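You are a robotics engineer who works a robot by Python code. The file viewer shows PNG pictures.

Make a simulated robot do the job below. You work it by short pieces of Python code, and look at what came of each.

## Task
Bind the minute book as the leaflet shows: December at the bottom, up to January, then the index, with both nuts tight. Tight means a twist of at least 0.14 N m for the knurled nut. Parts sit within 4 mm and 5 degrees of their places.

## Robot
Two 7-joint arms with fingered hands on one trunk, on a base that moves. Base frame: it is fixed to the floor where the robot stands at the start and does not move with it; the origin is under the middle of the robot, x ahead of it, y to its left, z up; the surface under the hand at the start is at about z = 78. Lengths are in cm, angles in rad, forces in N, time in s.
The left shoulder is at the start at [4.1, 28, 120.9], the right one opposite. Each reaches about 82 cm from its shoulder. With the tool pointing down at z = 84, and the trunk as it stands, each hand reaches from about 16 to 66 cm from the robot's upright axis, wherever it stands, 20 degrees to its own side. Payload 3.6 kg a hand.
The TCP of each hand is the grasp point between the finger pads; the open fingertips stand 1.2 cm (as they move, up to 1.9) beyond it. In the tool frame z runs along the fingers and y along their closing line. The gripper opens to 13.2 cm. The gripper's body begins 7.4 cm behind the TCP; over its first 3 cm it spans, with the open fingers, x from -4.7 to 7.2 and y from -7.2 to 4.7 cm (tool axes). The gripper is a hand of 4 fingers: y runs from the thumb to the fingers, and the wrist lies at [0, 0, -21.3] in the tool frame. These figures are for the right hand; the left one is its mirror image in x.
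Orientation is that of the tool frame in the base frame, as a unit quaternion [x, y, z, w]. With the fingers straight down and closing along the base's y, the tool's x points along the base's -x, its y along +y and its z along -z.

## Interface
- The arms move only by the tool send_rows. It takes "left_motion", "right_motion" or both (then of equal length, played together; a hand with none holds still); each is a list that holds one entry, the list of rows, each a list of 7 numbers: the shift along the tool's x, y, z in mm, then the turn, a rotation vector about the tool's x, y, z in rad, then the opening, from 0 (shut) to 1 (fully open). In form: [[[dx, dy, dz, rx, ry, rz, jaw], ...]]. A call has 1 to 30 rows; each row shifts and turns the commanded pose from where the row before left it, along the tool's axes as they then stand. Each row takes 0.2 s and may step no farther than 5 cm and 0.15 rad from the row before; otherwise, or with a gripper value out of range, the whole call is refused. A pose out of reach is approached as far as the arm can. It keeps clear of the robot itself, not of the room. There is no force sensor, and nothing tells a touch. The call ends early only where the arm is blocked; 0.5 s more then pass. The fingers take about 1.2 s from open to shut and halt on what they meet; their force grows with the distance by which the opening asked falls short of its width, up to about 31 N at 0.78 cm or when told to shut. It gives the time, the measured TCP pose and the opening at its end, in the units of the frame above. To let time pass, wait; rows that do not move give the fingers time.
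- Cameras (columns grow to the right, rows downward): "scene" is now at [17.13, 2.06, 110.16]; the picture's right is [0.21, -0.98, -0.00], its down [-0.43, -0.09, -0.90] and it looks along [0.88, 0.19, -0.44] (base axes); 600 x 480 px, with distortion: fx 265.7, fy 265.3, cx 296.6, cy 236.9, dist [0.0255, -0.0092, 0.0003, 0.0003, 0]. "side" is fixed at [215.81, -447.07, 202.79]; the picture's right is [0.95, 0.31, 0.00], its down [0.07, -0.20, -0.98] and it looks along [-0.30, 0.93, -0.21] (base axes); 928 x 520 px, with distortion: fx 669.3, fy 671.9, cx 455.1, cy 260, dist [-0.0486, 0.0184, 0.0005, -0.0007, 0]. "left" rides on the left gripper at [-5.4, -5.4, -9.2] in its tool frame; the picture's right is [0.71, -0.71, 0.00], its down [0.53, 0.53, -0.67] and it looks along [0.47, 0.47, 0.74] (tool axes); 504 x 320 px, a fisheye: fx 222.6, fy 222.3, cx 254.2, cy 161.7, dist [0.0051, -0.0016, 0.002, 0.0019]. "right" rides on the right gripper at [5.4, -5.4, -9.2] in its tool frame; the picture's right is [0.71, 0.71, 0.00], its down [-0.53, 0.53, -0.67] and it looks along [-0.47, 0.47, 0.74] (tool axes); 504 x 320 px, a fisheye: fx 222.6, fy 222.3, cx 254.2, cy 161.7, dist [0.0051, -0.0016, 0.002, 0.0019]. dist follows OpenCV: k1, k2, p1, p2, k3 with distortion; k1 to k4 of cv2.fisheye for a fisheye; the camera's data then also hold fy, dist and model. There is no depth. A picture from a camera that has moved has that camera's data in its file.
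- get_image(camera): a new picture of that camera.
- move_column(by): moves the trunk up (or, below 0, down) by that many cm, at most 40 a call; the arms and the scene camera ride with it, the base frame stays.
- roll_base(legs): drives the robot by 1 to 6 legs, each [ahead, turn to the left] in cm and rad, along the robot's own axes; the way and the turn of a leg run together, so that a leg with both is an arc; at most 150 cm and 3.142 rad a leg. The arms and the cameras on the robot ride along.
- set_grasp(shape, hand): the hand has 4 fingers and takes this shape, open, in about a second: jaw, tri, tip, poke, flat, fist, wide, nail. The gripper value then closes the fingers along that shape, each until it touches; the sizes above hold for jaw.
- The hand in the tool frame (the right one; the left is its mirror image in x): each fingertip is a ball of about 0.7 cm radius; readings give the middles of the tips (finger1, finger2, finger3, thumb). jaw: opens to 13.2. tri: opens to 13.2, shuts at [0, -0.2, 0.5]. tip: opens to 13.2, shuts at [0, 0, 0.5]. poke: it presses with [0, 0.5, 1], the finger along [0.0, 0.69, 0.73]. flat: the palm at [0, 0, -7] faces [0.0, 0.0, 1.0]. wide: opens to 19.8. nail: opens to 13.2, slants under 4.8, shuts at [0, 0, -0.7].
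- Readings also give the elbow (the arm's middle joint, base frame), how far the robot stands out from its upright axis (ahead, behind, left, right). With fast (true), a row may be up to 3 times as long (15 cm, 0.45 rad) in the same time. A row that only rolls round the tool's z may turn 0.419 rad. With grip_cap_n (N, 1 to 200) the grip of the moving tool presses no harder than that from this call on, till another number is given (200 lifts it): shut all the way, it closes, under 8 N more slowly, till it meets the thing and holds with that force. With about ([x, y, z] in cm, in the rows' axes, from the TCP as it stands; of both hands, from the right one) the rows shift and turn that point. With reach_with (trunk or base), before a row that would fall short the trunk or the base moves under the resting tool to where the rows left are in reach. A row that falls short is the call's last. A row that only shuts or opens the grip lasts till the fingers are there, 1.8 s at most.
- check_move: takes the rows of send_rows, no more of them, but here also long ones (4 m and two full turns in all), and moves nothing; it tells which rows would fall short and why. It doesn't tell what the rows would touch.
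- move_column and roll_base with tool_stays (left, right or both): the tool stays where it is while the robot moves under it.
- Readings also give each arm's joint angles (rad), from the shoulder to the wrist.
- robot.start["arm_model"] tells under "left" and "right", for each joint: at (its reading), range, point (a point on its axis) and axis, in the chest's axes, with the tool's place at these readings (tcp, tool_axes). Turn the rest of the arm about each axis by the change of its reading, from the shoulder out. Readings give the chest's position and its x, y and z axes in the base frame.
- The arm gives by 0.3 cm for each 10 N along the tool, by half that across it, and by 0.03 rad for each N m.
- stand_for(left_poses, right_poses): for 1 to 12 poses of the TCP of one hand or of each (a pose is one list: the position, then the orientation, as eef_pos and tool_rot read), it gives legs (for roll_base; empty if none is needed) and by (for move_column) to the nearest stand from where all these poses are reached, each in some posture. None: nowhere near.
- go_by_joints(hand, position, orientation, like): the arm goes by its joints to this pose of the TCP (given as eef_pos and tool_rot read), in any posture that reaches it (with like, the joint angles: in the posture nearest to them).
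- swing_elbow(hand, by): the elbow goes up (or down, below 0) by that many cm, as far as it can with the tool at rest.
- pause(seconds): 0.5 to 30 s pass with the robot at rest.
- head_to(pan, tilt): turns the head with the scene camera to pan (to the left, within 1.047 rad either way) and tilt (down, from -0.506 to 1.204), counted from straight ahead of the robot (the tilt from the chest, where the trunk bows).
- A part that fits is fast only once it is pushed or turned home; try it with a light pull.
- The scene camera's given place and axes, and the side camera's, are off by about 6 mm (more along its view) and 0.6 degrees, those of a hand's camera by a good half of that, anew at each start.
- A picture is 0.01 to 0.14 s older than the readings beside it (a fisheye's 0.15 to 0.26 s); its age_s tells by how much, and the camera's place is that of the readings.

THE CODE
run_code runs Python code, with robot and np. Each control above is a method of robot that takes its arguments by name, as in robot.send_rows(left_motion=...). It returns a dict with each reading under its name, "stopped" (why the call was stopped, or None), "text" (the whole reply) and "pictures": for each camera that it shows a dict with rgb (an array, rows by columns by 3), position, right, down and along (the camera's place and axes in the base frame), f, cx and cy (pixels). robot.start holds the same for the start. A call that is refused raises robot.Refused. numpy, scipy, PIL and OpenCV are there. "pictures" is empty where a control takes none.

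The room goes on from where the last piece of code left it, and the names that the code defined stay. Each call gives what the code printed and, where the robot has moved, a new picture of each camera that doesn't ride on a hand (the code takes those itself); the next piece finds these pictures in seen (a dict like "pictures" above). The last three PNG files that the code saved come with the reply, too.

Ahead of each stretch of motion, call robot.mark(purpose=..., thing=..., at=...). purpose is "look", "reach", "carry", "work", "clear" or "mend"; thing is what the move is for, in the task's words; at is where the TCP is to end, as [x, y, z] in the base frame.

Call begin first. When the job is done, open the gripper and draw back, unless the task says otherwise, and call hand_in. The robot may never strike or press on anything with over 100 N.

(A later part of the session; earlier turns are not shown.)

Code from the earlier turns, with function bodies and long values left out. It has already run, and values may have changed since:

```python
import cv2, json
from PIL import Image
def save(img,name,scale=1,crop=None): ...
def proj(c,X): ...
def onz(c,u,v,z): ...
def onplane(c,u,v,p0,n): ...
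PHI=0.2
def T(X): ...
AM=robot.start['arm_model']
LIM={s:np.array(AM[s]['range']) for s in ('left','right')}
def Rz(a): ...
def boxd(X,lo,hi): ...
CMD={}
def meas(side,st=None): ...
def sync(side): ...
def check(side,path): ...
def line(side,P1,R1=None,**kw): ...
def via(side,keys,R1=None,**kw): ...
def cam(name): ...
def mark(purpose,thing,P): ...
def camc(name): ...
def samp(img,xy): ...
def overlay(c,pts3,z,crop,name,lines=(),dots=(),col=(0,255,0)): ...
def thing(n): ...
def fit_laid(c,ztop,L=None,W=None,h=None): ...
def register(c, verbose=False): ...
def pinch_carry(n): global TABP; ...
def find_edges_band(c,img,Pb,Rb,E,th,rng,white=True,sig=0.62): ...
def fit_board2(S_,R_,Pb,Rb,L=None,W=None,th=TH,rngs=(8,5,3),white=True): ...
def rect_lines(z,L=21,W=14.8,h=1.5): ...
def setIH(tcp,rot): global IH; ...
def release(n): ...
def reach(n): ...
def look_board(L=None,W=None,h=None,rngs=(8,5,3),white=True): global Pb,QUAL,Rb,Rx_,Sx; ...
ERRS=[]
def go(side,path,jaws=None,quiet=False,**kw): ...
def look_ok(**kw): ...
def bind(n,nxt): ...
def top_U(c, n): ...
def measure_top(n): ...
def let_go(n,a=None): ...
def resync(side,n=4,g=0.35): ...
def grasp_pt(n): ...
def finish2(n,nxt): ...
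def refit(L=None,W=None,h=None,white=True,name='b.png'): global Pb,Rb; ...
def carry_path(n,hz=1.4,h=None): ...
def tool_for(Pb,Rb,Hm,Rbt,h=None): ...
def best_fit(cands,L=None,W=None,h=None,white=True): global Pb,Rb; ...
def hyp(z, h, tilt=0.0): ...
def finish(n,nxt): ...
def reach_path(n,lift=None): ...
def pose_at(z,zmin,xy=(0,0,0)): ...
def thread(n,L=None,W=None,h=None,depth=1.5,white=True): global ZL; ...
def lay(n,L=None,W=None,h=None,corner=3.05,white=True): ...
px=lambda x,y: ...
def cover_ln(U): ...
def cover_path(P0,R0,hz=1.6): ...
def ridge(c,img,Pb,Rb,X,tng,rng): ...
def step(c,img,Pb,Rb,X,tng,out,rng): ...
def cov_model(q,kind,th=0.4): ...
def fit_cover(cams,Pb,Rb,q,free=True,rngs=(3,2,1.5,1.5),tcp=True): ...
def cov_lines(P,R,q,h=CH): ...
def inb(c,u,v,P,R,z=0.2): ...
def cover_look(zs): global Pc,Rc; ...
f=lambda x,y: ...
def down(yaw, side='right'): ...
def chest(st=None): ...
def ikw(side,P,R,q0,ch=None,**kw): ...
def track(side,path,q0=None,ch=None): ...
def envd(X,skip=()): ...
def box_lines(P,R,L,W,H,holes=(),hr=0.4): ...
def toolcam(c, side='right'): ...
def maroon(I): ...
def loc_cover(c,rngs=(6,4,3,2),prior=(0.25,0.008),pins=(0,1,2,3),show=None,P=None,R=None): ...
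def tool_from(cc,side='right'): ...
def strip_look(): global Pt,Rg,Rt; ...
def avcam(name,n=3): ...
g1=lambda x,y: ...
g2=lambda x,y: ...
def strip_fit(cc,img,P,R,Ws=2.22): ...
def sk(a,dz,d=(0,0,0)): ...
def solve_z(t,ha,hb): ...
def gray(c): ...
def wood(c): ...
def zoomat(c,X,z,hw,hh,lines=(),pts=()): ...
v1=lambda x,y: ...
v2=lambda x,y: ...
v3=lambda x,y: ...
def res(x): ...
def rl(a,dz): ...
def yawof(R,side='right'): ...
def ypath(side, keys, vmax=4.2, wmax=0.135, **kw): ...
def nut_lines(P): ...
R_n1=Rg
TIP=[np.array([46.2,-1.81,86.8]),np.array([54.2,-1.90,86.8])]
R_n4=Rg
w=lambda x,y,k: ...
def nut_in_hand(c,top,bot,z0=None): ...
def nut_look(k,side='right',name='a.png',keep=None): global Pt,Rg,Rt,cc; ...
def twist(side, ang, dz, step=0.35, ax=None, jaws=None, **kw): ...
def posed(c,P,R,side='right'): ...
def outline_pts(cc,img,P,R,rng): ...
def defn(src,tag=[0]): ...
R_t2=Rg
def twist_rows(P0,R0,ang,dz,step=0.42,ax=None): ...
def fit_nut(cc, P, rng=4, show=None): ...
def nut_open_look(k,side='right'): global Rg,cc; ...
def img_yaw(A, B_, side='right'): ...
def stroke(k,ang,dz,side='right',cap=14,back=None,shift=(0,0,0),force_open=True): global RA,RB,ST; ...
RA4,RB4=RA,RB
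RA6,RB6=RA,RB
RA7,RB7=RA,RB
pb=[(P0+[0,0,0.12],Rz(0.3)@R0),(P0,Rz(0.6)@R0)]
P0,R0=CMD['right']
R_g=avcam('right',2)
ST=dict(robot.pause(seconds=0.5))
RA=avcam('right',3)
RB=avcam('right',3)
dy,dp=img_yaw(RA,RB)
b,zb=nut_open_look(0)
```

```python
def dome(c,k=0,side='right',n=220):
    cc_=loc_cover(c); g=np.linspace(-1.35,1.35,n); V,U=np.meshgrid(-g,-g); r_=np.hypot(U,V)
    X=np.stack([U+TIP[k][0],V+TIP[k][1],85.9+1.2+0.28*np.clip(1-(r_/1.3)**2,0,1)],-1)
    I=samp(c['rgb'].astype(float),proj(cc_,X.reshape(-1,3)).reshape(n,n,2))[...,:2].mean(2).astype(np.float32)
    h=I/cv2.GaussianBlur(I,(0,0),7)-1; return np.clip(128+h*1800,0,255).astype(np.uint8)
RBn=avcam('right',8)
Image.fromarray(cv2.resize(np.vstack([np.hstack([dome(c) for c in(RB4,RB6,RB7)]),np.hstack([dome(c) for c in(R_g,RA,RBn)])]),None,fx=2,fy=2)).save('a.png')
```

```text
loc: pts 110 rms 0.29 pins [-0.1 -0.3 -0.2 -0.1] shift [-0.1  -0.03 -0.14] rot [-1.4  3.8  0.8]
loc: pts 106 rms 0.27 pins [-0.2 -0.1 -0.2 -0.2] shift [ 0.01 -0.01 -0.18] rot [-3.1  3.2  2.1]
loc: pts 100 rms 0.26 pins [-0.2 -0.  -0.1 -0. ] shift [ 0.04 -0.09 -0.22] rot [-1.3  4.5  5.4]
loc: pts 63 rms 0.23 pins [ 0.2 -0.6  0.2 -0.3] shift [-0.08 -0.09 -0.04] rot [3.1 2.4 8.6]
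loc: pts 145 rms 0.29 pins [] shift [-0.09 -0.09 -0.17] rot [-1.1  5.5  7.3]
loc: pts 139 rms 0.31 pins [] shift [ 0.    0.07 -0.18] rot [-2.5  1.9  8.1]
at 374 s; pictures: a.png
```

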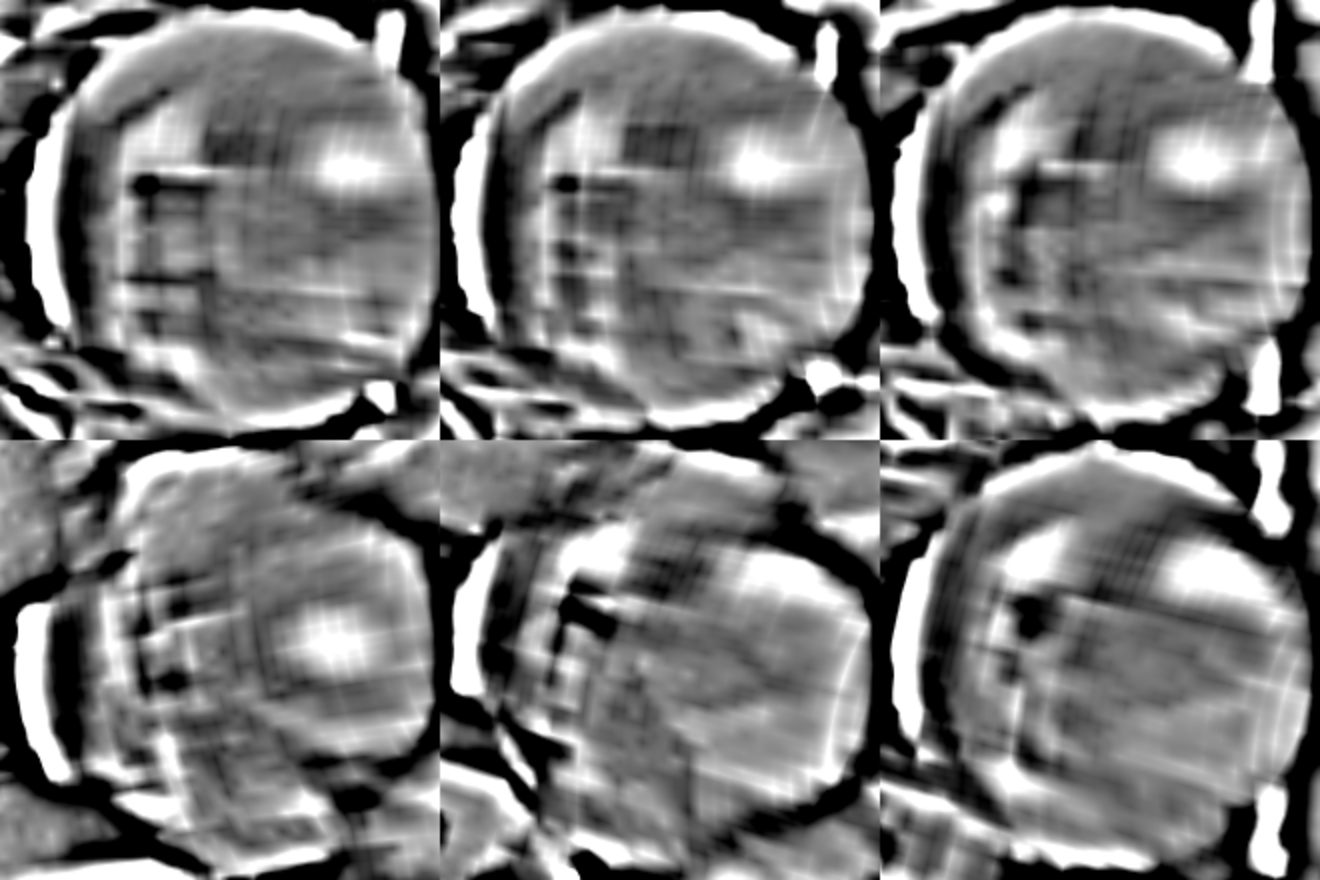

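```python
def tighten(k,side='right',back=2.4,shift=(0,0,0),stepang=0.4,nmax=6,cap=200,lagstop=12):
    global ST,RA,RB
    P0,R0=CMD[side]
    if back:
        pb=twist_rows(P0,R0,-back,0); pb=[(p+np.array(shift)*(i+1)/len(pb),r_) for i,(p,r_) in enumerate(pb)]
        go(side,pb,jaws=0.27,fast=True)
    go(side,[CMD[side]],jaws=0.0,grip_cap_n=cap); e0=ERRS[-1]
    for i in range(nmax):
        go(side,twist_rows(*CMD[side],stepang,0,step=0.22),jaws=0.0); e=ERRS[-1]
        lag=(e[2][2]-e0[2][2])*1000; lat=np.linalg.norm((e[1]-e0[1])[:2]); print('   lag %.0f lat %.2f'%(lag,lat),ST[side+'_fingertips'])
        if lag>=lagstop or lat>0.45: break
    ST=dict(robot.pause(seconds=0.5)); RA=avcam(side,3)
    go(side,[CMD[side]],jaws=0.3); RB=avcam(side,3)
    dy,dp=img_yaw(RA,RB,side); print('spring-back mrad',dy.round(1),'cm',dp.round(2))
    b,zb=nut_open_look(k,side); Image.fromarray(np.hstack([overlay(RA,[],7,(200,75,310,195),None),b])).save('a.png')
tighten(0,shift=(0,0,-0.07))
```

```text
t 375.7 rows 7 TCP [46.2  -1.77 87.27] err [-0.02 -0.08  0.08] [-0. -2.  2.] w 3.5 q [ 0.71  1.   -1.26  2.27  0.94 -1.45  0.49] elbow [ 52. -30. 114.] stopped None
t 376.9 rows 1 TCP [46.17 -1.74 87.08] err [-0.05 -0.04 -0.11] [-2. -2. -0.] w 2.07 q [ 0.7   0.99 -1.26  2.26  0.93 -1.45  0.49] elbow [ 52. -29. 114.] stopped None
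t 378.0 rows 3 TCP [46.23 -2.14 86.98] err [ 0.01 -0.44 -0.21] [-2. -6. 15.] w 2.05 q [ 0.64  0.98 -1.18  2.26  0.91 -1.5   0.84] elbow [ 51. -30. 113.] stopped None
   lag 15 lat 0.40 [[1.78, 0.03, 0.5], [0.05, 1.81, 0.42], [-1.33, -0.01, 0.28], [-0.03, -1.3, 0.46]]
t 379.9 rows 1 TCP [46.21 -1.71 87.32] err [-0.   -0.02  0.13] [ 1. -3. -1.] w 4.0 q [ 0.64  0.97 -1.18  2.27  0.92 -1.5   0.85] elbow [ 51. -30. 113.] stopped None
loc: pts 148 rms 0.26 pins [ 0.1 -0.4  0.2 -0.3  0.  -0.4  0.2 -0.5] shift [ 0.05 -0.78 -0.04] rot [ 8.2  2.6 20.2]
loc: pts 155 rms 0.25 pins [ 0.2 -0.3  0.1 -0.4] shift [-0.01 -0.32  0.22] rot [ 9.  2. 10.]
spring-back mrad [-0.8  0.6 10.2] cm [ 0.04 -0.4  -0.26]
loc: pts 155 rms 0.25 pins [ 0.1 -0.3  0.2 -0.5] shift [-0.01 -0.32  0.22] rot [ 9.  2. 10.]
tool-cmd [-0.04 -0.16  0.22] [ 9.  2. 10.] tool-post [-0.03 -0.04  0.61] nut base z 86.00 sd 0.04
at 380 s; pictures: scene, side, a.png
```

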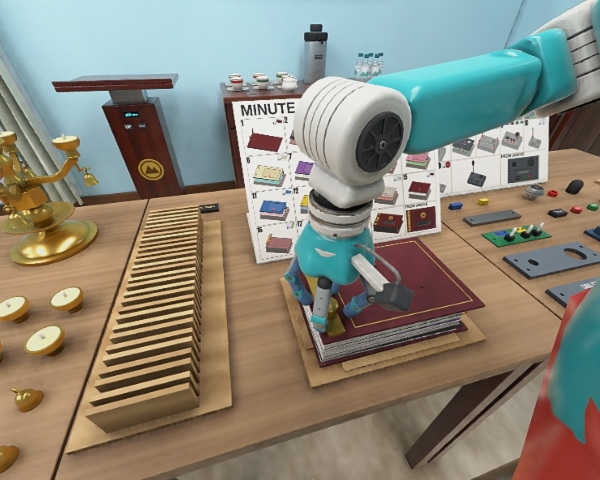

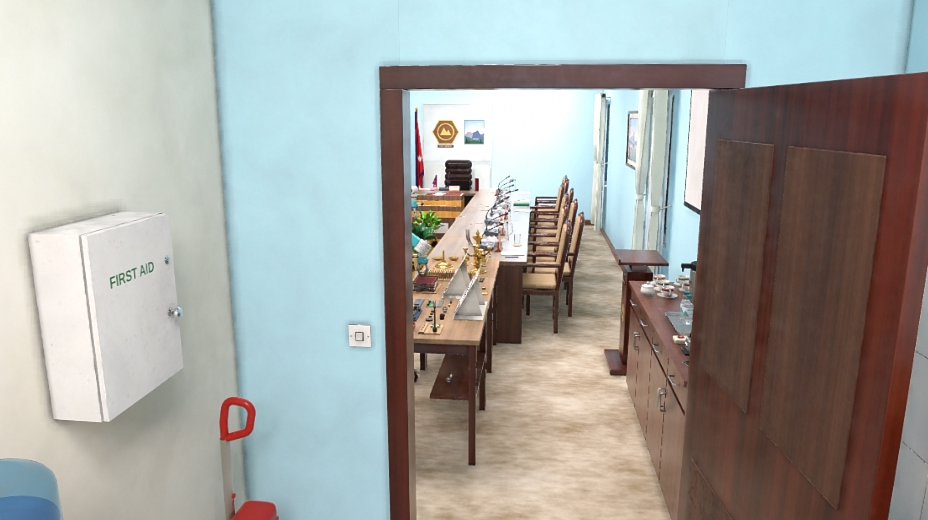

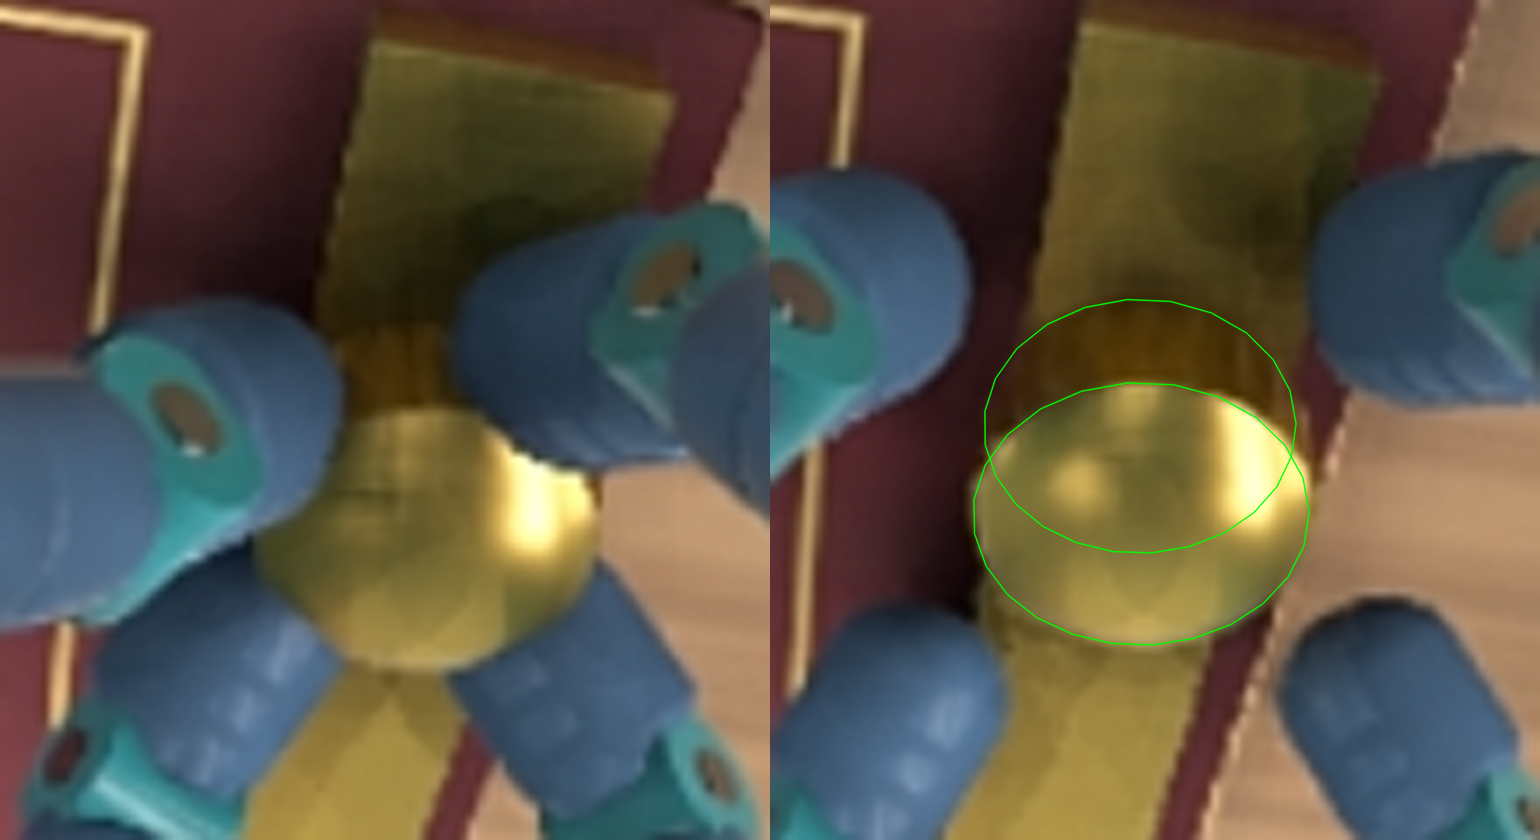

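```python
SD=cam('side'); print(SD['position'],SD['along'])
save(SD['rgb'],'a.png',3.5,(400,150,700,520))
for nm,p in dict(leg_end_back=(472,464),leg2=(483,410),sb_near=(662,505),sb_far=(627,387),lect1=(606,373),lect2=(605,352),chair1=(556,332),chair2=(526,330),tbl2=(521,343)).items(): print(nm,onz(SD,*p,0).round(0))
for nm,p in dict(end_back=(479,341),end_front=(414,339),back_far=(500,255)).items(): print(nm,onz(SD,*p,78.1).round(0))
print(ST['stands out'],T(ST['left_elbow']),meas('left')[0])
```

```text
[ 122.69 -481.03  202.79] [-0.11  0.97 -0.21]
leg_end_back [  92. -122.    0.]
leg2 [ 93. -47.   0.]
sb_near [ 196. -154.    0.]
sb_far [199.   5.   0.]
lect1 [186.  32.   0.]
lect2 [190.  80.  -0.]
chair1 [149. 131.   0.]
chair2 [121. 134.   0.]
tbl2 [117.  96.   0.]
end_back [  96. -126.   78.]
end_front [  59. -126.   78.]
back_far [ 96. 107.  78.]
[46.0, 26.0, 61.9, 57.1] [  5.4   65.18 129.68] [ 29.56  55.52 121.13]
at 380 s; pictures: a.png
```

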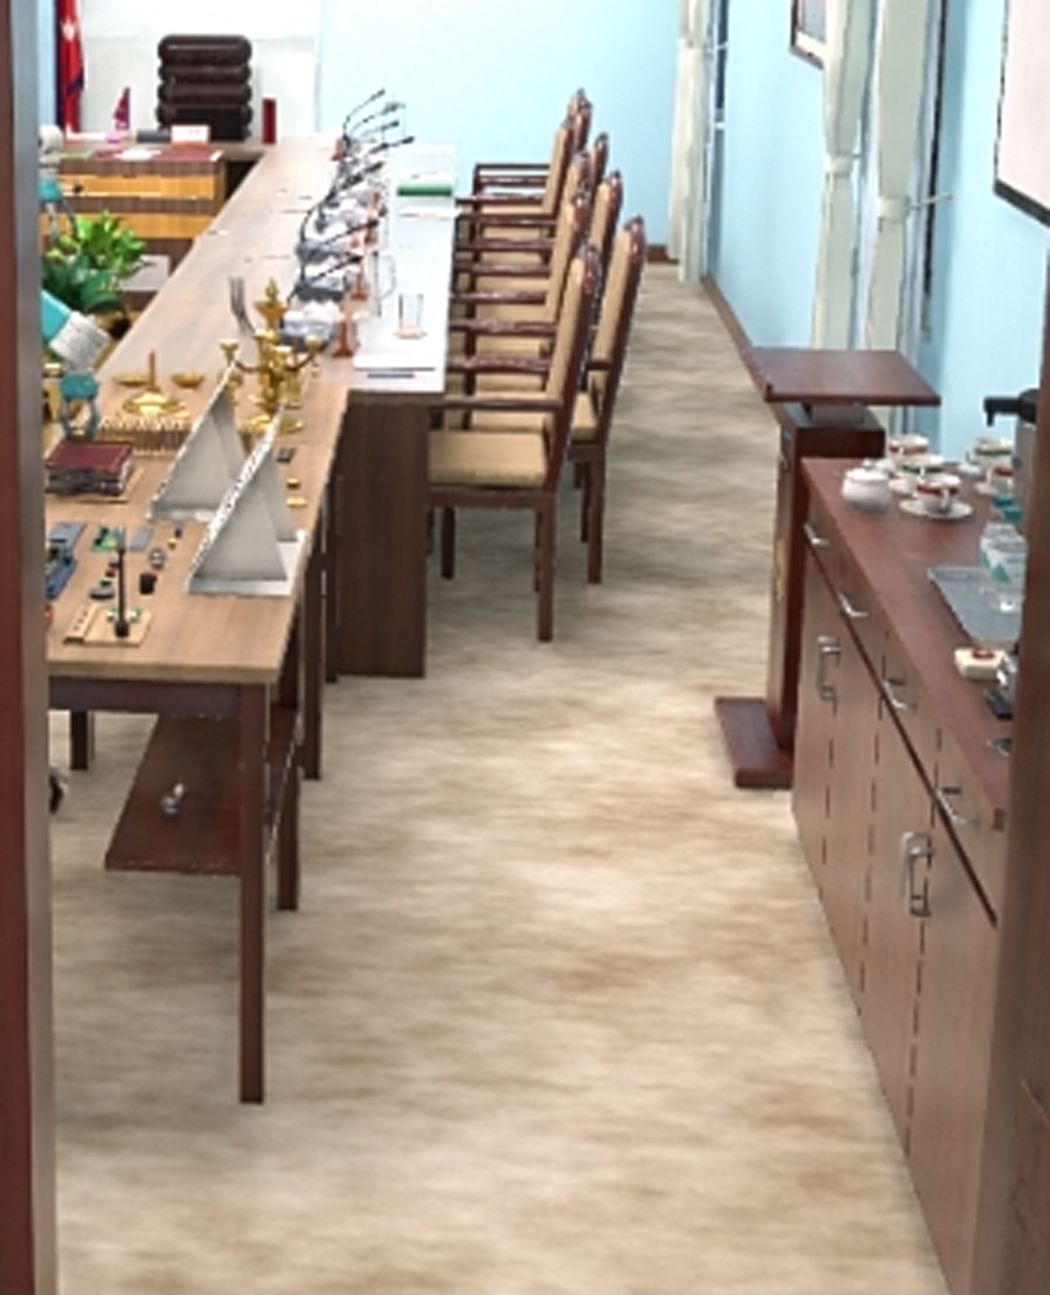

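```python
def floormap(cams,U=(-200,240),V=(-320,180),res=0.5,z=0):
    us=np.arange(U[1],U[0],-res); vs=np.arange(V[1],V[0],-res); VV,UU=np.meshgrid(vs,us); X=np.stack([UU,VV,np.full(UU.shape,z)],-1).reshape(-1,3); out=[]
    for c in cams:
        p=proj(c,X); q=(X-c['position'])@c['along']; H,W=c['rgb'].shape[:2]
        ok=(q>0.15*np.linalg.norm(X-c['position'],axis=1))&(p[:,0]>0)&(p[:,0]<W-1)&(p[:,1]>0)&(p[:,1]<H-1)
        if c['model']!='fisheye': ok&=q>0.55*np.linalg.norm(X-c['position'],axis=1)
        im=cv2.remap(c['rgb'],p[:,0].reshape(UU.shape).astype(np.float32),p[:,1].reshape(UU.shape).astype(np.float32),cv2.INTER_LINEAR); im[~ok.reshape(UU.shape)]=0
        for u in range(U[0],U[1],50): cv2.line(im,(0,int((U[1]-u)/res)),(im.shape[1],int((U[1]-u)/res)),(0,255,0),1); cv2.putText(im,str(u),(2,int((U[1]-u)/res)-2),0,0.4,(255,255,0))
        for v in range(-300,V[1],50): cv2.line(im,(int((V[1]-v)/res),0),(int((V[1]-v)/res),im.shape[0]),(0,255,0),1); cv2.putText(im,str(v),(int((V[1]-v)/res)+2,12),0,0.4,(255,255,0))
        out.append(im)
    return out
Lc=cam('left')
ms=floormap([R_n4,R_n1,R_t2,Lc],res=0.8)
Image.fromarray(np.vstack([np.hstack(ms[:2]),np.hstack(ms[2:])])).save('a.png'); save(Lc['rgb'],'b.png',2)
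print(onz(SD,550,90,210).round(0))
```

```text
[ 128. -256.  210.]
at 380 s; pictures: a.png, b.png
```

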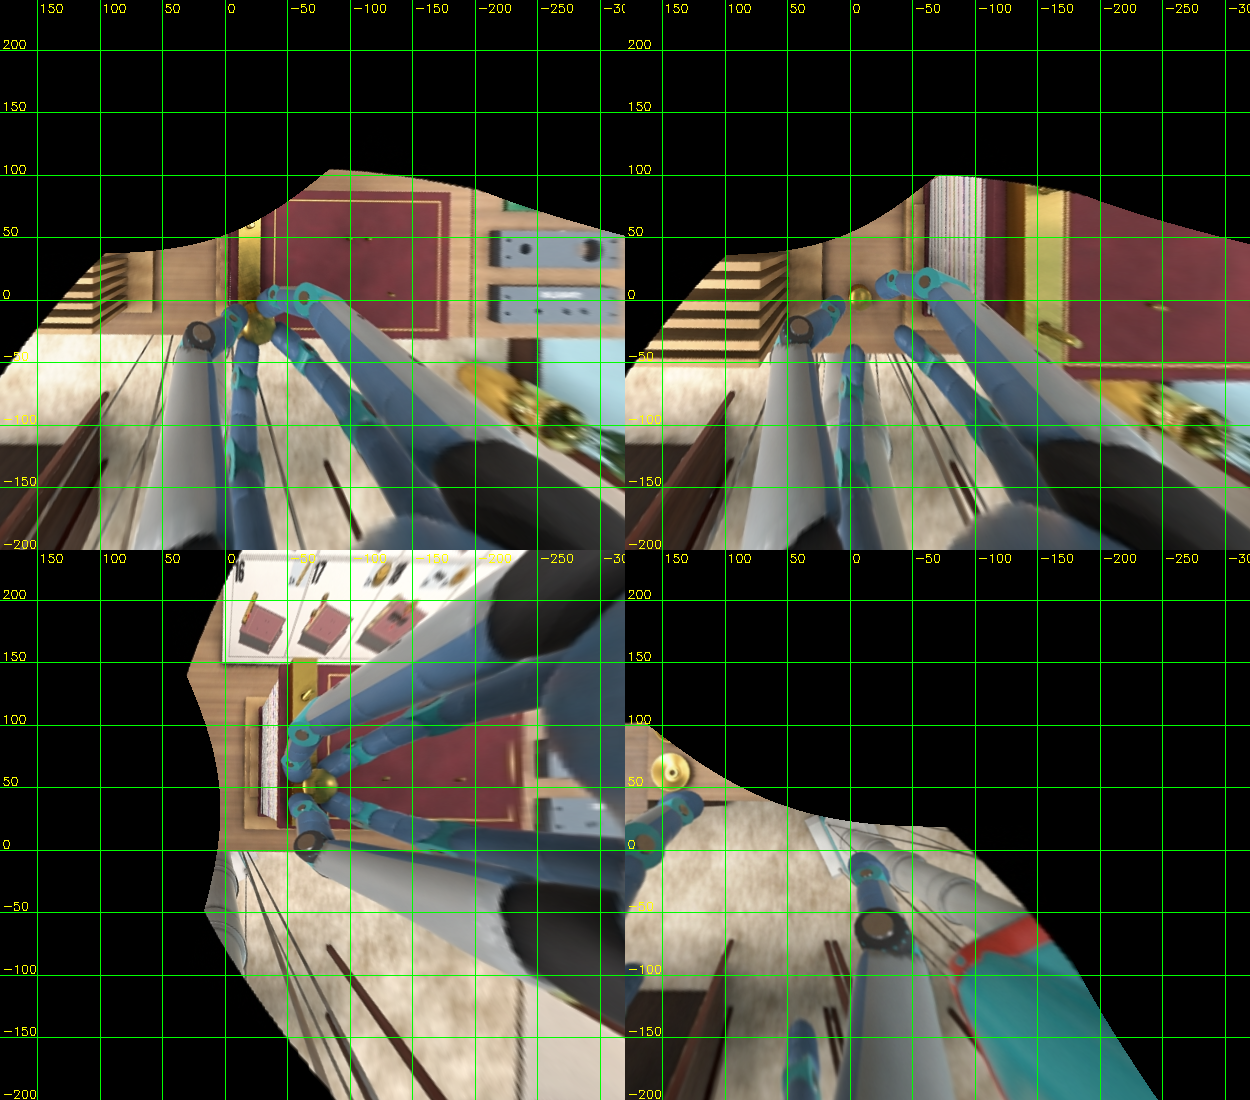

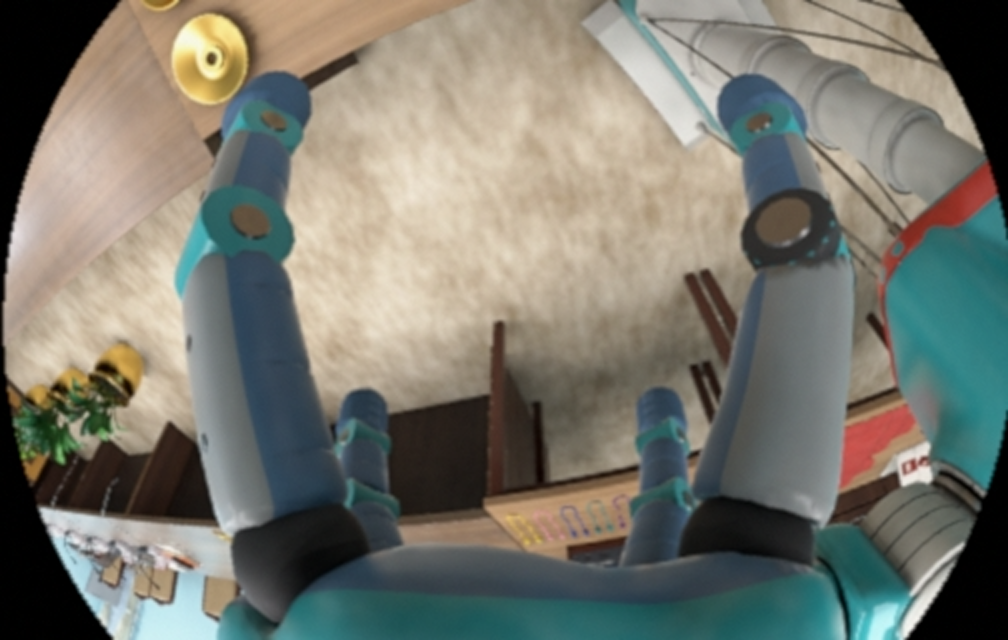

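```python
C0,A0=chest(); print(C0,ST['trunk travel left (down, up)'],np.array(AM['left']['point']).round(1).tolist(),AM['left']['tcp'])
def chest_at(U,V,h,dz): return np.array([U,V,C0[2]+dz]),Rz(h)
def leaf2d(X):  # both leaflets and their struts as one long prism, V from 5.7 down
    a=np.array([66,78.]); b=np.array([81,104.4]); t=(b-a)/np.linalg.norm(b-a); nn=np.array([-t[1],t[0]]); Y=X[:,[0,2]]-a
    return np.minimum(boxd(np.c_[Y@t,Y@nn,X[:,1]],[0,-0.5,-37.2],[30.4,0,5.7]),boxd(X,[80,-95,78],[84.5,-38,104.4]))
def arm_clear(pts,P,R):
    S,E,W=pts[1],pts[3],pts[5]; a=np.linspace(0,1,15)[:,None]
    X=np.vstack([S+a*(E-S),E+a*(W-E),W+a*(P-W)*0.7]); return (leaf2d(X)-6).min(),(boxd(X,[70,33,78],[95,58,113])-6).min()
rng_=np.random.default_rng(0)
def postures(side,P,R,ch,n=24):
    out=[]
    for i in range(n):
        q0=rng_.uniform(LIM[side][:,0]*0.8,LIM[side][:,1]*0.8); q,e,pts=ikw(side,P,R,q0,ch,iters=80)
        if e<0.05: out.append((q,pts))
    return out
TG=dict(nut2=[92.6,-8.4,79.6],emb=[91,-23,78.8],plate=[88.7,16,78.8],post=[54.2,-1.9,87.3],post_hi=[54.2,-1.9,93],pl_t=[47,-13.5,85.9],em_t=[52.8,-13.5,85.9],over=[81,-8,110])
for (U,V,h,dz) in [(121,-22,1.571,13),(121,-22,1.571,9),(121,-16,1.571,11),(122,-24,1.75,11)]:
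    ch=chest_at(U,V,h,dz); print('stand',U,V,h,dz)
    for k,P in TG.items():
        ps=postures('left',P,down(0,'left'),ch,14)
        if not ps: print('  ',k,'none'); continue
        cl=[arm_clear(p,np.array(P),None)[0] for q,p in ps]; print('  ',k,len(ps),'dist %.1f'%np.linalg.norm(ps[0][1][5]-ps[0][1][1]),'q4 %.2f'%ps[0][0][3],'leaf clearance %.1f..%.1f'%(min(cl),max(cl)))
```

```text
[ 11.24   7.06 126.36] [-54.1, 13.5] [[1.9, 21.4, 0.2], [3.7, 27.9, 1.2], [7.8, 36.3, 1.4], [19.9, 54.7, 3.3], [26.8, 49.9, 8.0], [37.2, 35.6, 16.5], [37.3, 35.6, 11.0]] [37.52, 35.58, -4.82]
stand 121 -22 1.571 13
   nut2 3 dist 41.0 q4 1.84 leaf clearance -1.8..5.6
   emb 5 dist 40.3 q4 1.87 leaf clearance -2.5..4.4
   plate 9 dist 53.4 q4 1.16 leaf clearance -2.3..6.8
   post 14 dist 52.7 q4 1.21 leaf clearance 1.7..12.0
   post_hi 11 dist 49.4 q4 1.42 leaf clearance 1.1..14.8
   pl_t 8 dist 56.6 q4 0.90 leaf clearance 9.9..17.6
   em_t 11 dist 51.8 q4 1.27 leaf clearance 0.7..12.5
   over none
stand 121 -22 1.571 9
   nut2 4 dist 37.3 q4 2.01 leaf clearance -0.7..5.6
   emb 8 dist 35.9 q4 2.06 leaf clearance -3.2..4.4
   plate 8 dist 50.4 q4 1.36 leaf clearance -3.8..7.0
   post 9 dist 50.8 q4 1.34 leaf clearance 6.7..12.0
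   post_hi 9 dist 47.4 q4 1.53 leaf clearance 1.1..14.8
   pl_t 11 dist 54.2 q4 1.10 leaf clearance 3.2..17.6
   em_t 10 dist 49.7 q4 1.40 leaf clearance -3.1..12.5
   over none
stand 121 -16 1.571 11
   nut2 6 dist 37.7 q4 1.99 leaf clearance -2.4..5.6
   emb 6 dist 38.5 q4 1.95 leaf clearance -3.3..4.4
   plate 10 dist 47.8 q4 1.51 leaf clearance -3.8..7.2
   post 12 dist 49.8 q4 1.39 leaf clearance -1.0..12.0
   post_hi 10 dist 46.6 q4 1.57 leaf clearance -1.0..14.8
   pl_t 9 dist 54.9 q4 1.04 leaf clearance 3.8..17.6
   em_t 10 dist 50.3 q4 1.36 leaf clearance 0.4..12.5
   over none
stand 122 -24 1.75 11
   nut2 7 dist 41.6 q4 1.81 leaf clearance -2.3..5.6
   emb 2 dist 38.3 q4 1.96 leaf clearance -3.0..-1.0
   plate 8 dist 56.7 q4 0.89 leaf clearance -1.0..3.7
   post 11 dist 55.0 q4 1.04 leaf clearance 2.6..12.0
   post_hi 8 dist 52.0 q4 1.26 leaf clearance 2.0..14.8
   pl_t 7 dist 57.4 q4 0.82 leaf clearance 5.5..17.6
   em_t 13 dist 52.8 q4 1.20 leaf clearance -0.1..12.5
   over 2 dist 25.3 q4 2.47 leaf clearance 6.0..6.0
at 380 s; pictures: none, as the robot has not moved
```

```python
def base(st=None):
    x,y,h=(st or ST)['robot x, y, heading']; p=T([x,y,0]); return np.array([p[0],p[1],h-PHI])
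def sim_legs(b,legs):
    u,v,h=b; out=[]
    for d,a in legs:
        if abs(a)<1e-6: u+=d*np.cos(h); v+=d*np.sin(h)
        else: u+=d/a*(np.sin(h+a)-np.sin(h)); v+=d/a*(np.cos(h)-np.cos(h+a))
        h+=a; out.append((round(u,1),round(v,1),round(h,3)))
    return out
def after(o):
    global ST
    ST=dict(o); sync('right'); sync('left'); ERRS.clear(); print('t',o['t'],'base',base().round(3),'stopped',o['stopped'],'out',o['stands out'])
P0,R0=CMD['right']
mark('clear','knurled nut',[44,-6,97])
go('right',via('right',[(P0+[0,0,3],0),(P0+[-0.7,-1.2,7],0),([44,-6,97],0)]),jaws=0.3)
b=base(); legs=[[-22,-1.0],[20,-np.pi/2-b[2]+1.0]]; print(sim_legs(b,legs))
mark('reach','second knurled nut',[92.6,-8.4,79.6])
robot.head_to(pan=0,tilt=0.5)
after(robot.roll_base(legs=legs))
```

```text
t 381.4 rows 5 TCP [44.77 -4.62 95.96] err [ 0.77  1.38 -1.04] [ 1. -3. -1.] w 3.98 q [ 0.51  1.01 -0.8   2.51  1.1  -1.8   0.85] elbow [ 49. -33. 112.] stopped None
[(np.float64(-9.8), np.float64(7.7), np.float64(-0.546)), (np.float64(-0.4), np.float64(-9.0), np.float64(-1.571))]
t 389.1 base [ 4.69 -8.55 -1.55] stopped None out [46.0, 26.1, 61.9, 59.3]
at 389 s; pictures: scene, side
```

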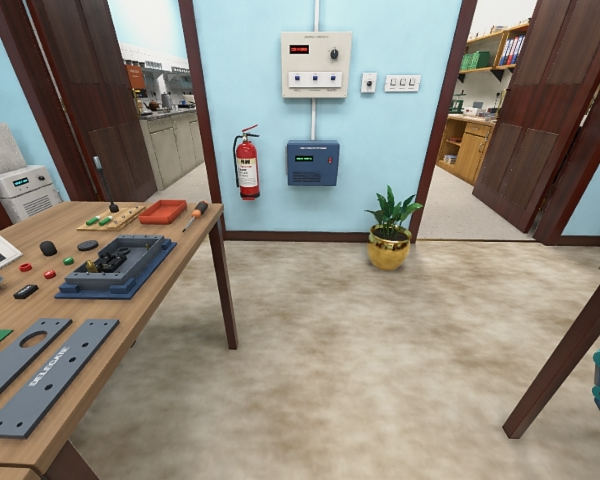

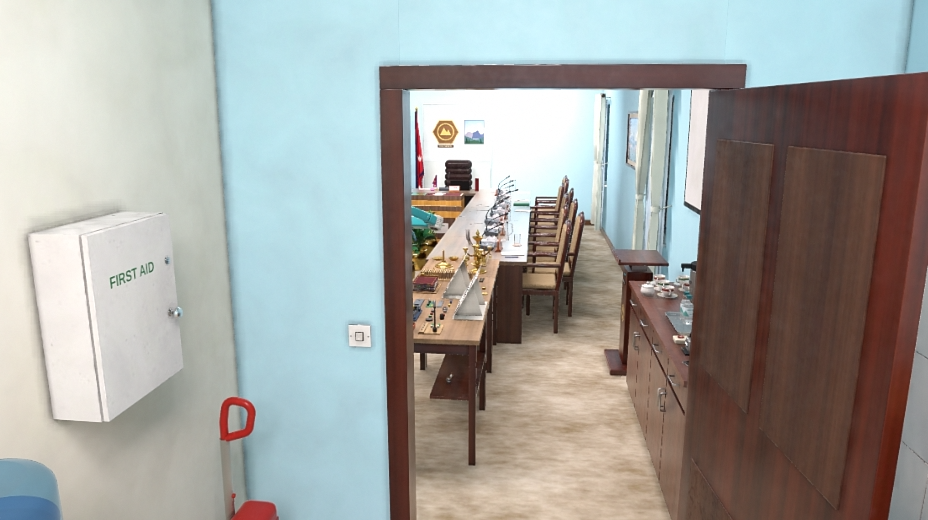

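```python
Sd=camc('scene'); print(Sd['position'].round(1))
for nm,p in dict(leg=(234,349),wall1=(226,240),wall2=(365,243),wall3=(600,247),pot=(388,269),leg_r=(512,438),wall_l=(140,205)).items(): print(nm,onz(Sd,*p,0).round(0))
for nm,p in dict(corner=(223,203),corner2=(65,202),edge=(50,470)).items(): print(nm,onz(Sd,*p,78.1).round(0))
print('plant top',onplane(Sd,390,186,[0,-205,0],[0,1,0]).round(0),'left leaf',onplane(Sd,364,211,[0,-205,0],[0,1,0]).round(0),'ext',onplane(Sd,247,198,[0,-222,0],[0,1,0]).round(0),onplane(Sd,247,127,[0,-222,0],[0,1,0]).round(0),'box',onplane(Sd,288,185,[0,-215,0],[0,1,0]).round(0),onplane(Sd,340,140,[0,-215,0],[0,1,0]).round(0),'goose',onplane(Sd,97,157,[68,0,0],[1,0,0]).round(0))
print('white thing',onz(Sd,55,200,60).round(0),onz(Sd,0,178,75).round(0))
print(T(ST['right_elbow']),CMD['right'][0],T(ST['left_elbow']),CMD['left'][0])
save(Sd['rgb'],'a.png',3,(0,0,400,300))
```

```text
[  5.4 -25.7 116.6]
leg [  40. -117.    0.]
wall1 [  73. -230.    0.]
wall2 [ -50. -228.    0.]
wall3 [-244. -226.   -0.]
pot [ -59. -190.    0.]
leg_r [-75. -81.   0.]
wall_l [ 192. -309.   -0.]
corner [  36. -122.   78.]
corner2 [  97. -121.   78.]
edge [ 34. -39.  78.]
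plant top [ -55. -205.   59.] left leaf [ -39. -205.   40.] ext [  49. -222.   43.] [  44. -222.   94.] box [  16. -215.   56.] [ -19. -215.   87.] goose [  68. -108.   98.]
white thing [ 149. -169.   60.] [ 165. -162.   75.]
[-46.53 -26.54 111.75] [-19.46 -34.79  95.89] [ 60.07 -27.42 129.89] [ 41.56 -45.96 121.21]
at 389 s; pictures: a.png
```

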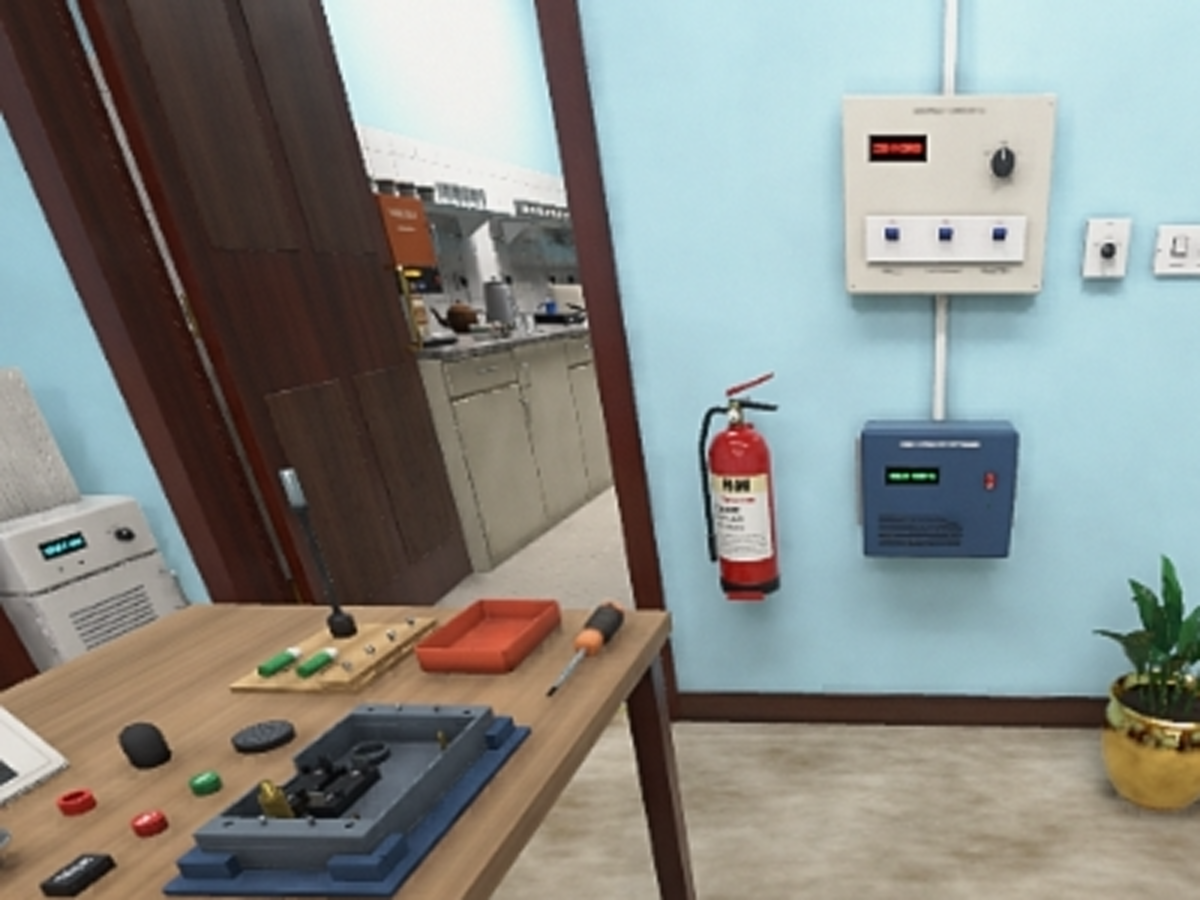

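```python
def rel(P,b=None):
    b=base() if b is None else b; return Rz(-b[2])@(np.array(P,float)-[b[0],b[1],0])
def unrel(p,b=None):
    b=base() if b is None else b; return Rz(b[2])@np.array(p,float)+[b[0],b[1],0]
P0,R0=CMD['right']; print(rel(P0).round(1),yawof(R0)-base()[2],ST['right_joint angles'])
for p in ([32,-12,92],[36,-18,92],[34,-24,90],[38,-12,90],[32,-8,88]):
    pa=line('right',unrel(p)); tr=track('right',pa); q,e,pts=tr[-1]
    ps=postures('right',unrel(p),R0,chest(),30); ps=[x for x in ps if x[0][5]<0 and abs(x[0][4])<1.6]
    print(p,check('right',pa)[:40],q.round(2),'elbow',rel(pts[3]).round(0),'| narrowest',min([rel(x[1][3]).round(0).tolist() for x in ps],key=lambda e:-e[1]))
```

```text
[ 25.7 -24.8  95.9] 2.8670360749690857 [0.485, 0.997, -0.764, 2.51, 1.091, -1.819, 0.841]
[32, -12, 92] every row is in reach [ 0.71  0.54 -0.99  2.09  0.93 -1.86  0.89] elbow [ 25. -39. 107.] | narrowest [22.0, -37.0, 103.0]
[36, -18, 92] every row is in reach [ 0.69  0.7  -0.9   2.04  0.99 -1.78  0.71] elbow [ 24. -44. 109.] | narrowest [20.0, -40.0, 103.0]
[34, -24, 90] every row is in reach [ 0.55  0.87 -0.85  2.12  0.98 -1.68  0.61] elbow [ 19. -49. 110.] | narrowest [33.0, -34.0, 138.0]
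[38, -12, 90] every row is in reach [ 0.76  0.52 -0.97  1.85  0.93 -1.75  0.72] elbow [ 26. -38. 108.] | narrowest [21.0, -33.0, 101.0]
[32, -8, 88] every row is in reach [ 0.7   0.42 -1.07  1.94  0.82 -1.79  0.88] elbow [ 25. -36. 105.] | narrowest [19.0, -32.0, 100.0]
at 389 s; pictures: scene, side
```

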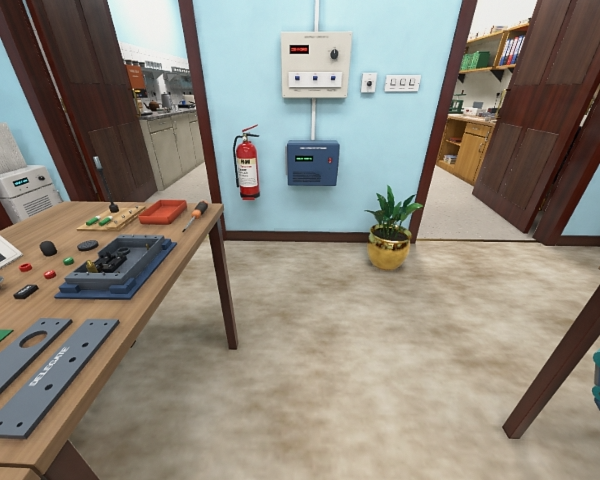

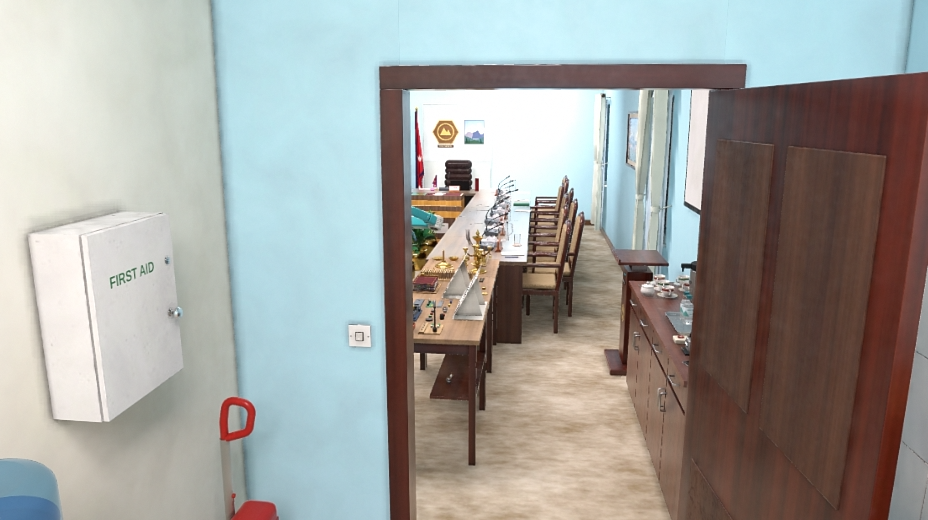

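```python
go('right',line('right',unrel([31,-10,91])))
b=base(); legs=[[112,-0.07]]; print(sim_legs(b,legs))
after(robot.roll_base(legs=legs))
Sd=camc('scene')
for nm,p in dict().items(): pass
```

```text
t 390.7 rows 6 TCP [ -4.64 -39.89  91.09] err [-0.07 -0.11  0.09] [ 4. -1. -4.] w 3.97 q [ 0.82  0.55 -1.14  2.08  0.98 -1.75  1.01] elbow [-33. -37. 109.] stopped None
[(np.float64(3.4), np.float64(-121.1), np.float64(-1.619))]
t 396.7 base [   4.07 -121.01   -1.61] stopped None out [46.1, 25.8, 61.9, 45.1]
at 397 s; pictures: scene, side
```

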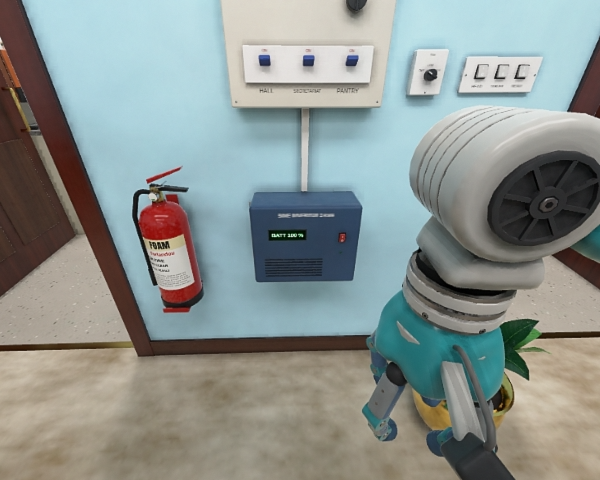

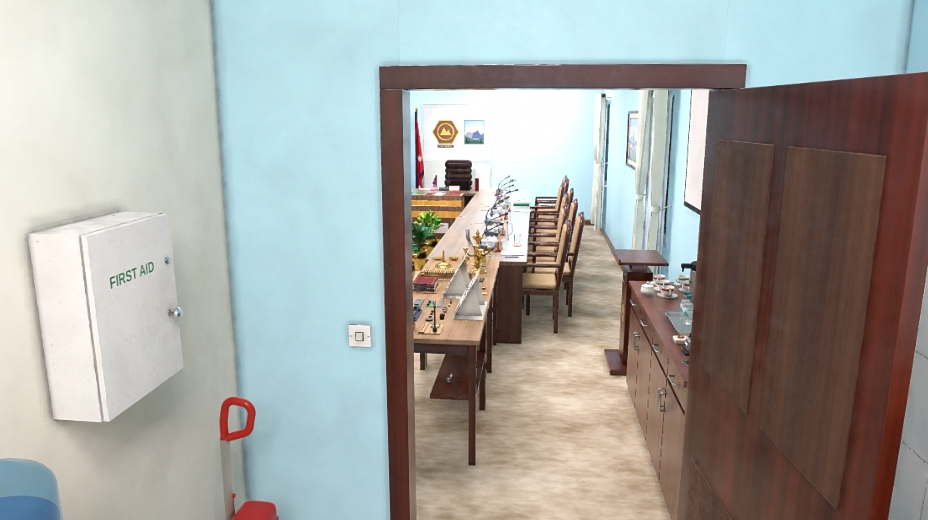

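```python
b=base(); legs=[[38*-b[2],-b[2]],[57,0],[38*np.pi/2,np.pi/2]]; print(sim_legs(b,legs))
after(robot.roll_base(legs=legs))
```

```text
[(np.float64(42.0), np.float64(-160.4), np.float64(0.0)), (np.float64(99.0), np.float64(-160.4), np.float64(0.0)), (np.float64(137.0), np.float64(-122.4), np.float64(1.571))]
t 408.5 base [ 144.39 -124.46    1.51] stopped None out [46.1, 26.1, 61.8, 45.1]
at 408 s; pictures: scene, side
```

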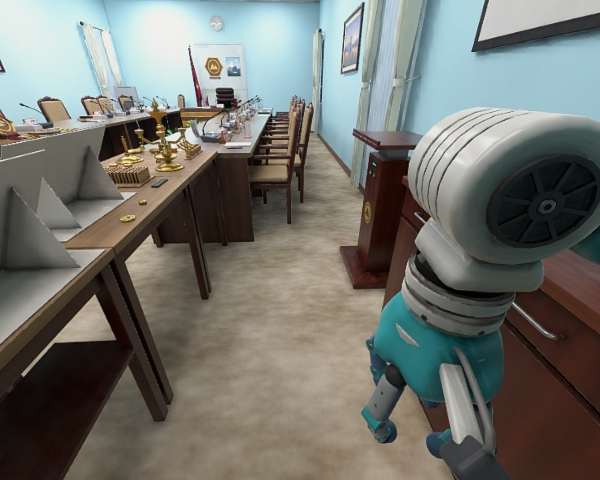

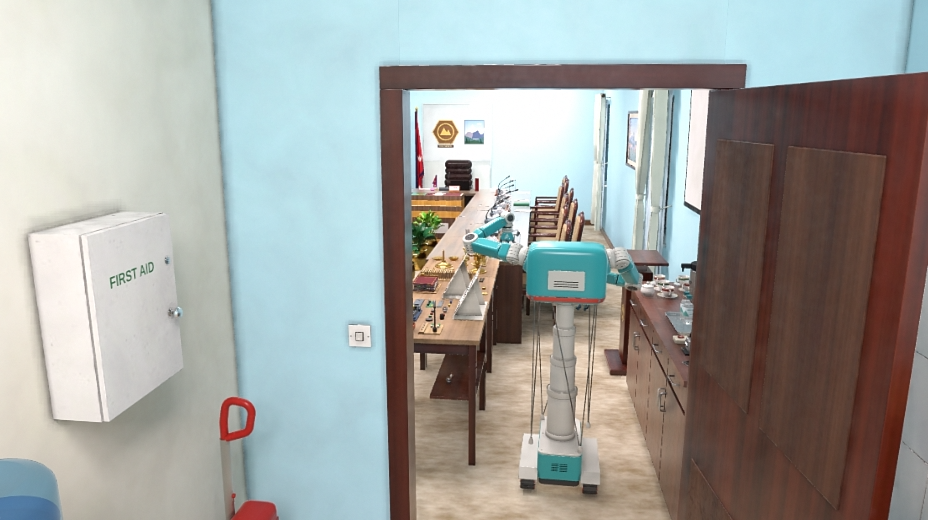

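```python
Sd=avcam('scene',3); S_aisle=Sd
save(Sd['rgb'],'a.png',8,(80,150,220,260))
for nm,p in dict(emb=(127,218),nut=(143,202),plate=(159,183)).items(): print(nm,onz(Sd,*p,78.8).round(1))
for nm,p in dict(e1=(114,249),e2=(185,180),e3=(0,360),e4=(217,152)).items(): print(nm,onz(Sd,*p,78.1).round(1))
for nm,p in dict(leg=(160,420),leg2=(170,404),leg3=(205,298),sb=(382,310),lect=(353,288),sb2=(440,440)).items(): print(nm,onz(Sd,*p,0).round(1))
```

```text
emb [ 93.4 -22.4  78.8]
nut [92.3 -7.6 78.8]
plate [89.  16.5 78.8]
e1 [ 99.  -41.5  78.1]
e2 [98.6 23.1 78.1]
e3 [ 99.2 -76.   78.1]
e4 [100.6  90.4  78.1]
leg [ 94.1 -45.1   0. ]
leg2 [ 95.8 -39.1   0. ]
leg3 [94.6 26.3  0. ]
sb [203.9   9.1   0. ]
lect [191.5  30.2   0. ]
sb2 [202.5 -58.5   0. ]
at 408 s; pictures: a.png
```

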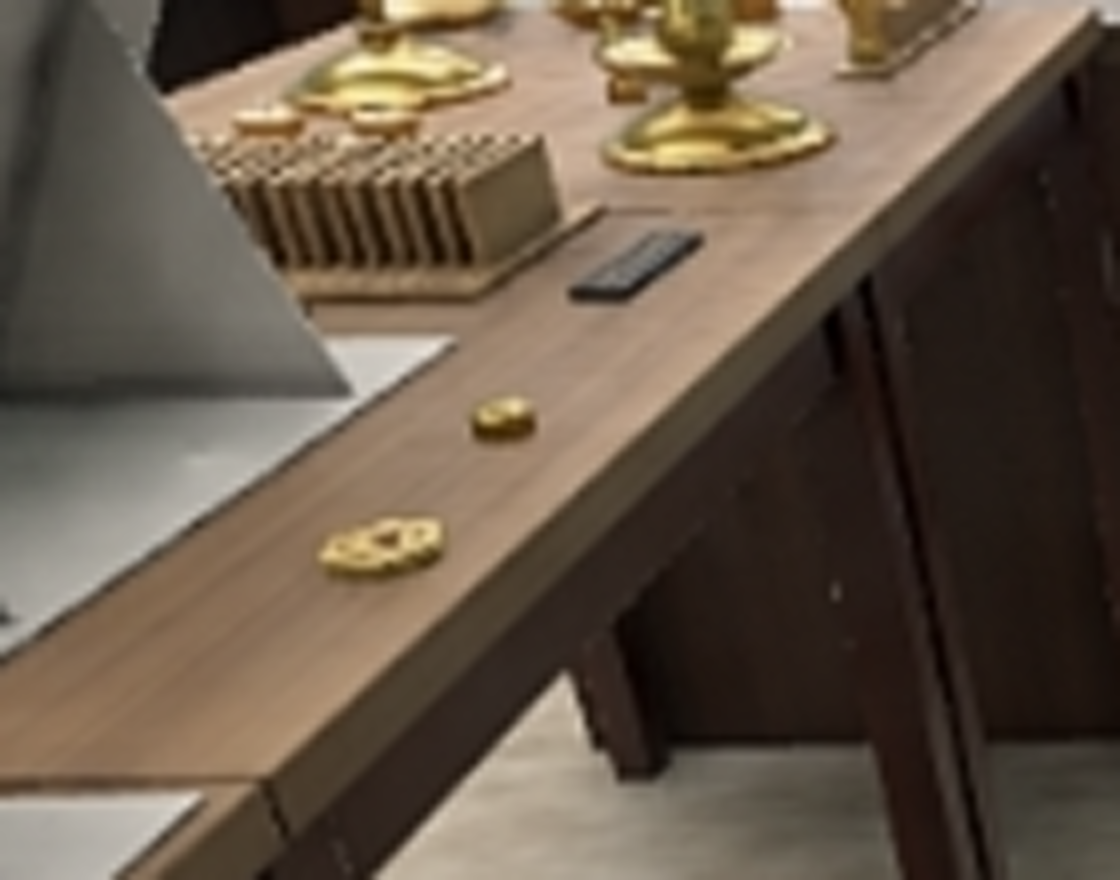

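```python
b=base(); legs=[[96,0.09]]; print(sim_legs(b,legs))
after(robot.roll_base(legs=legs))
b=base(); a=np.pi-b[2]+0.02; r_=max(0,(b[0]-131.5)/np.sin(b[2])); legs=[[r_*a,a]]; print(sim_legs(b,legs))
assert 5<r_<25 and -20<sim_legs(b,legs)[-1][1]<-5
after(robot.roll_base(legs=legs))
ST=dict(robot.head_to(pan=0.0,tilt=0.85))
```

```text
[(np.float64(145.4), np.float64(-28.5), np.float64(1.605))]
t 413.6 base [144.87 -27.87   1.61] stopped None out [45.8, 25.9, 62.0, 45.0]
[(np.float64(131.2), np.float64(-15.0), np.float64(3.162))]
t 418.5 base [131.33  -9.71  -3.13] stopped None out [46.0, 26.0, 61.9, 44.8]
at 420 s; pictures: scene, side
```

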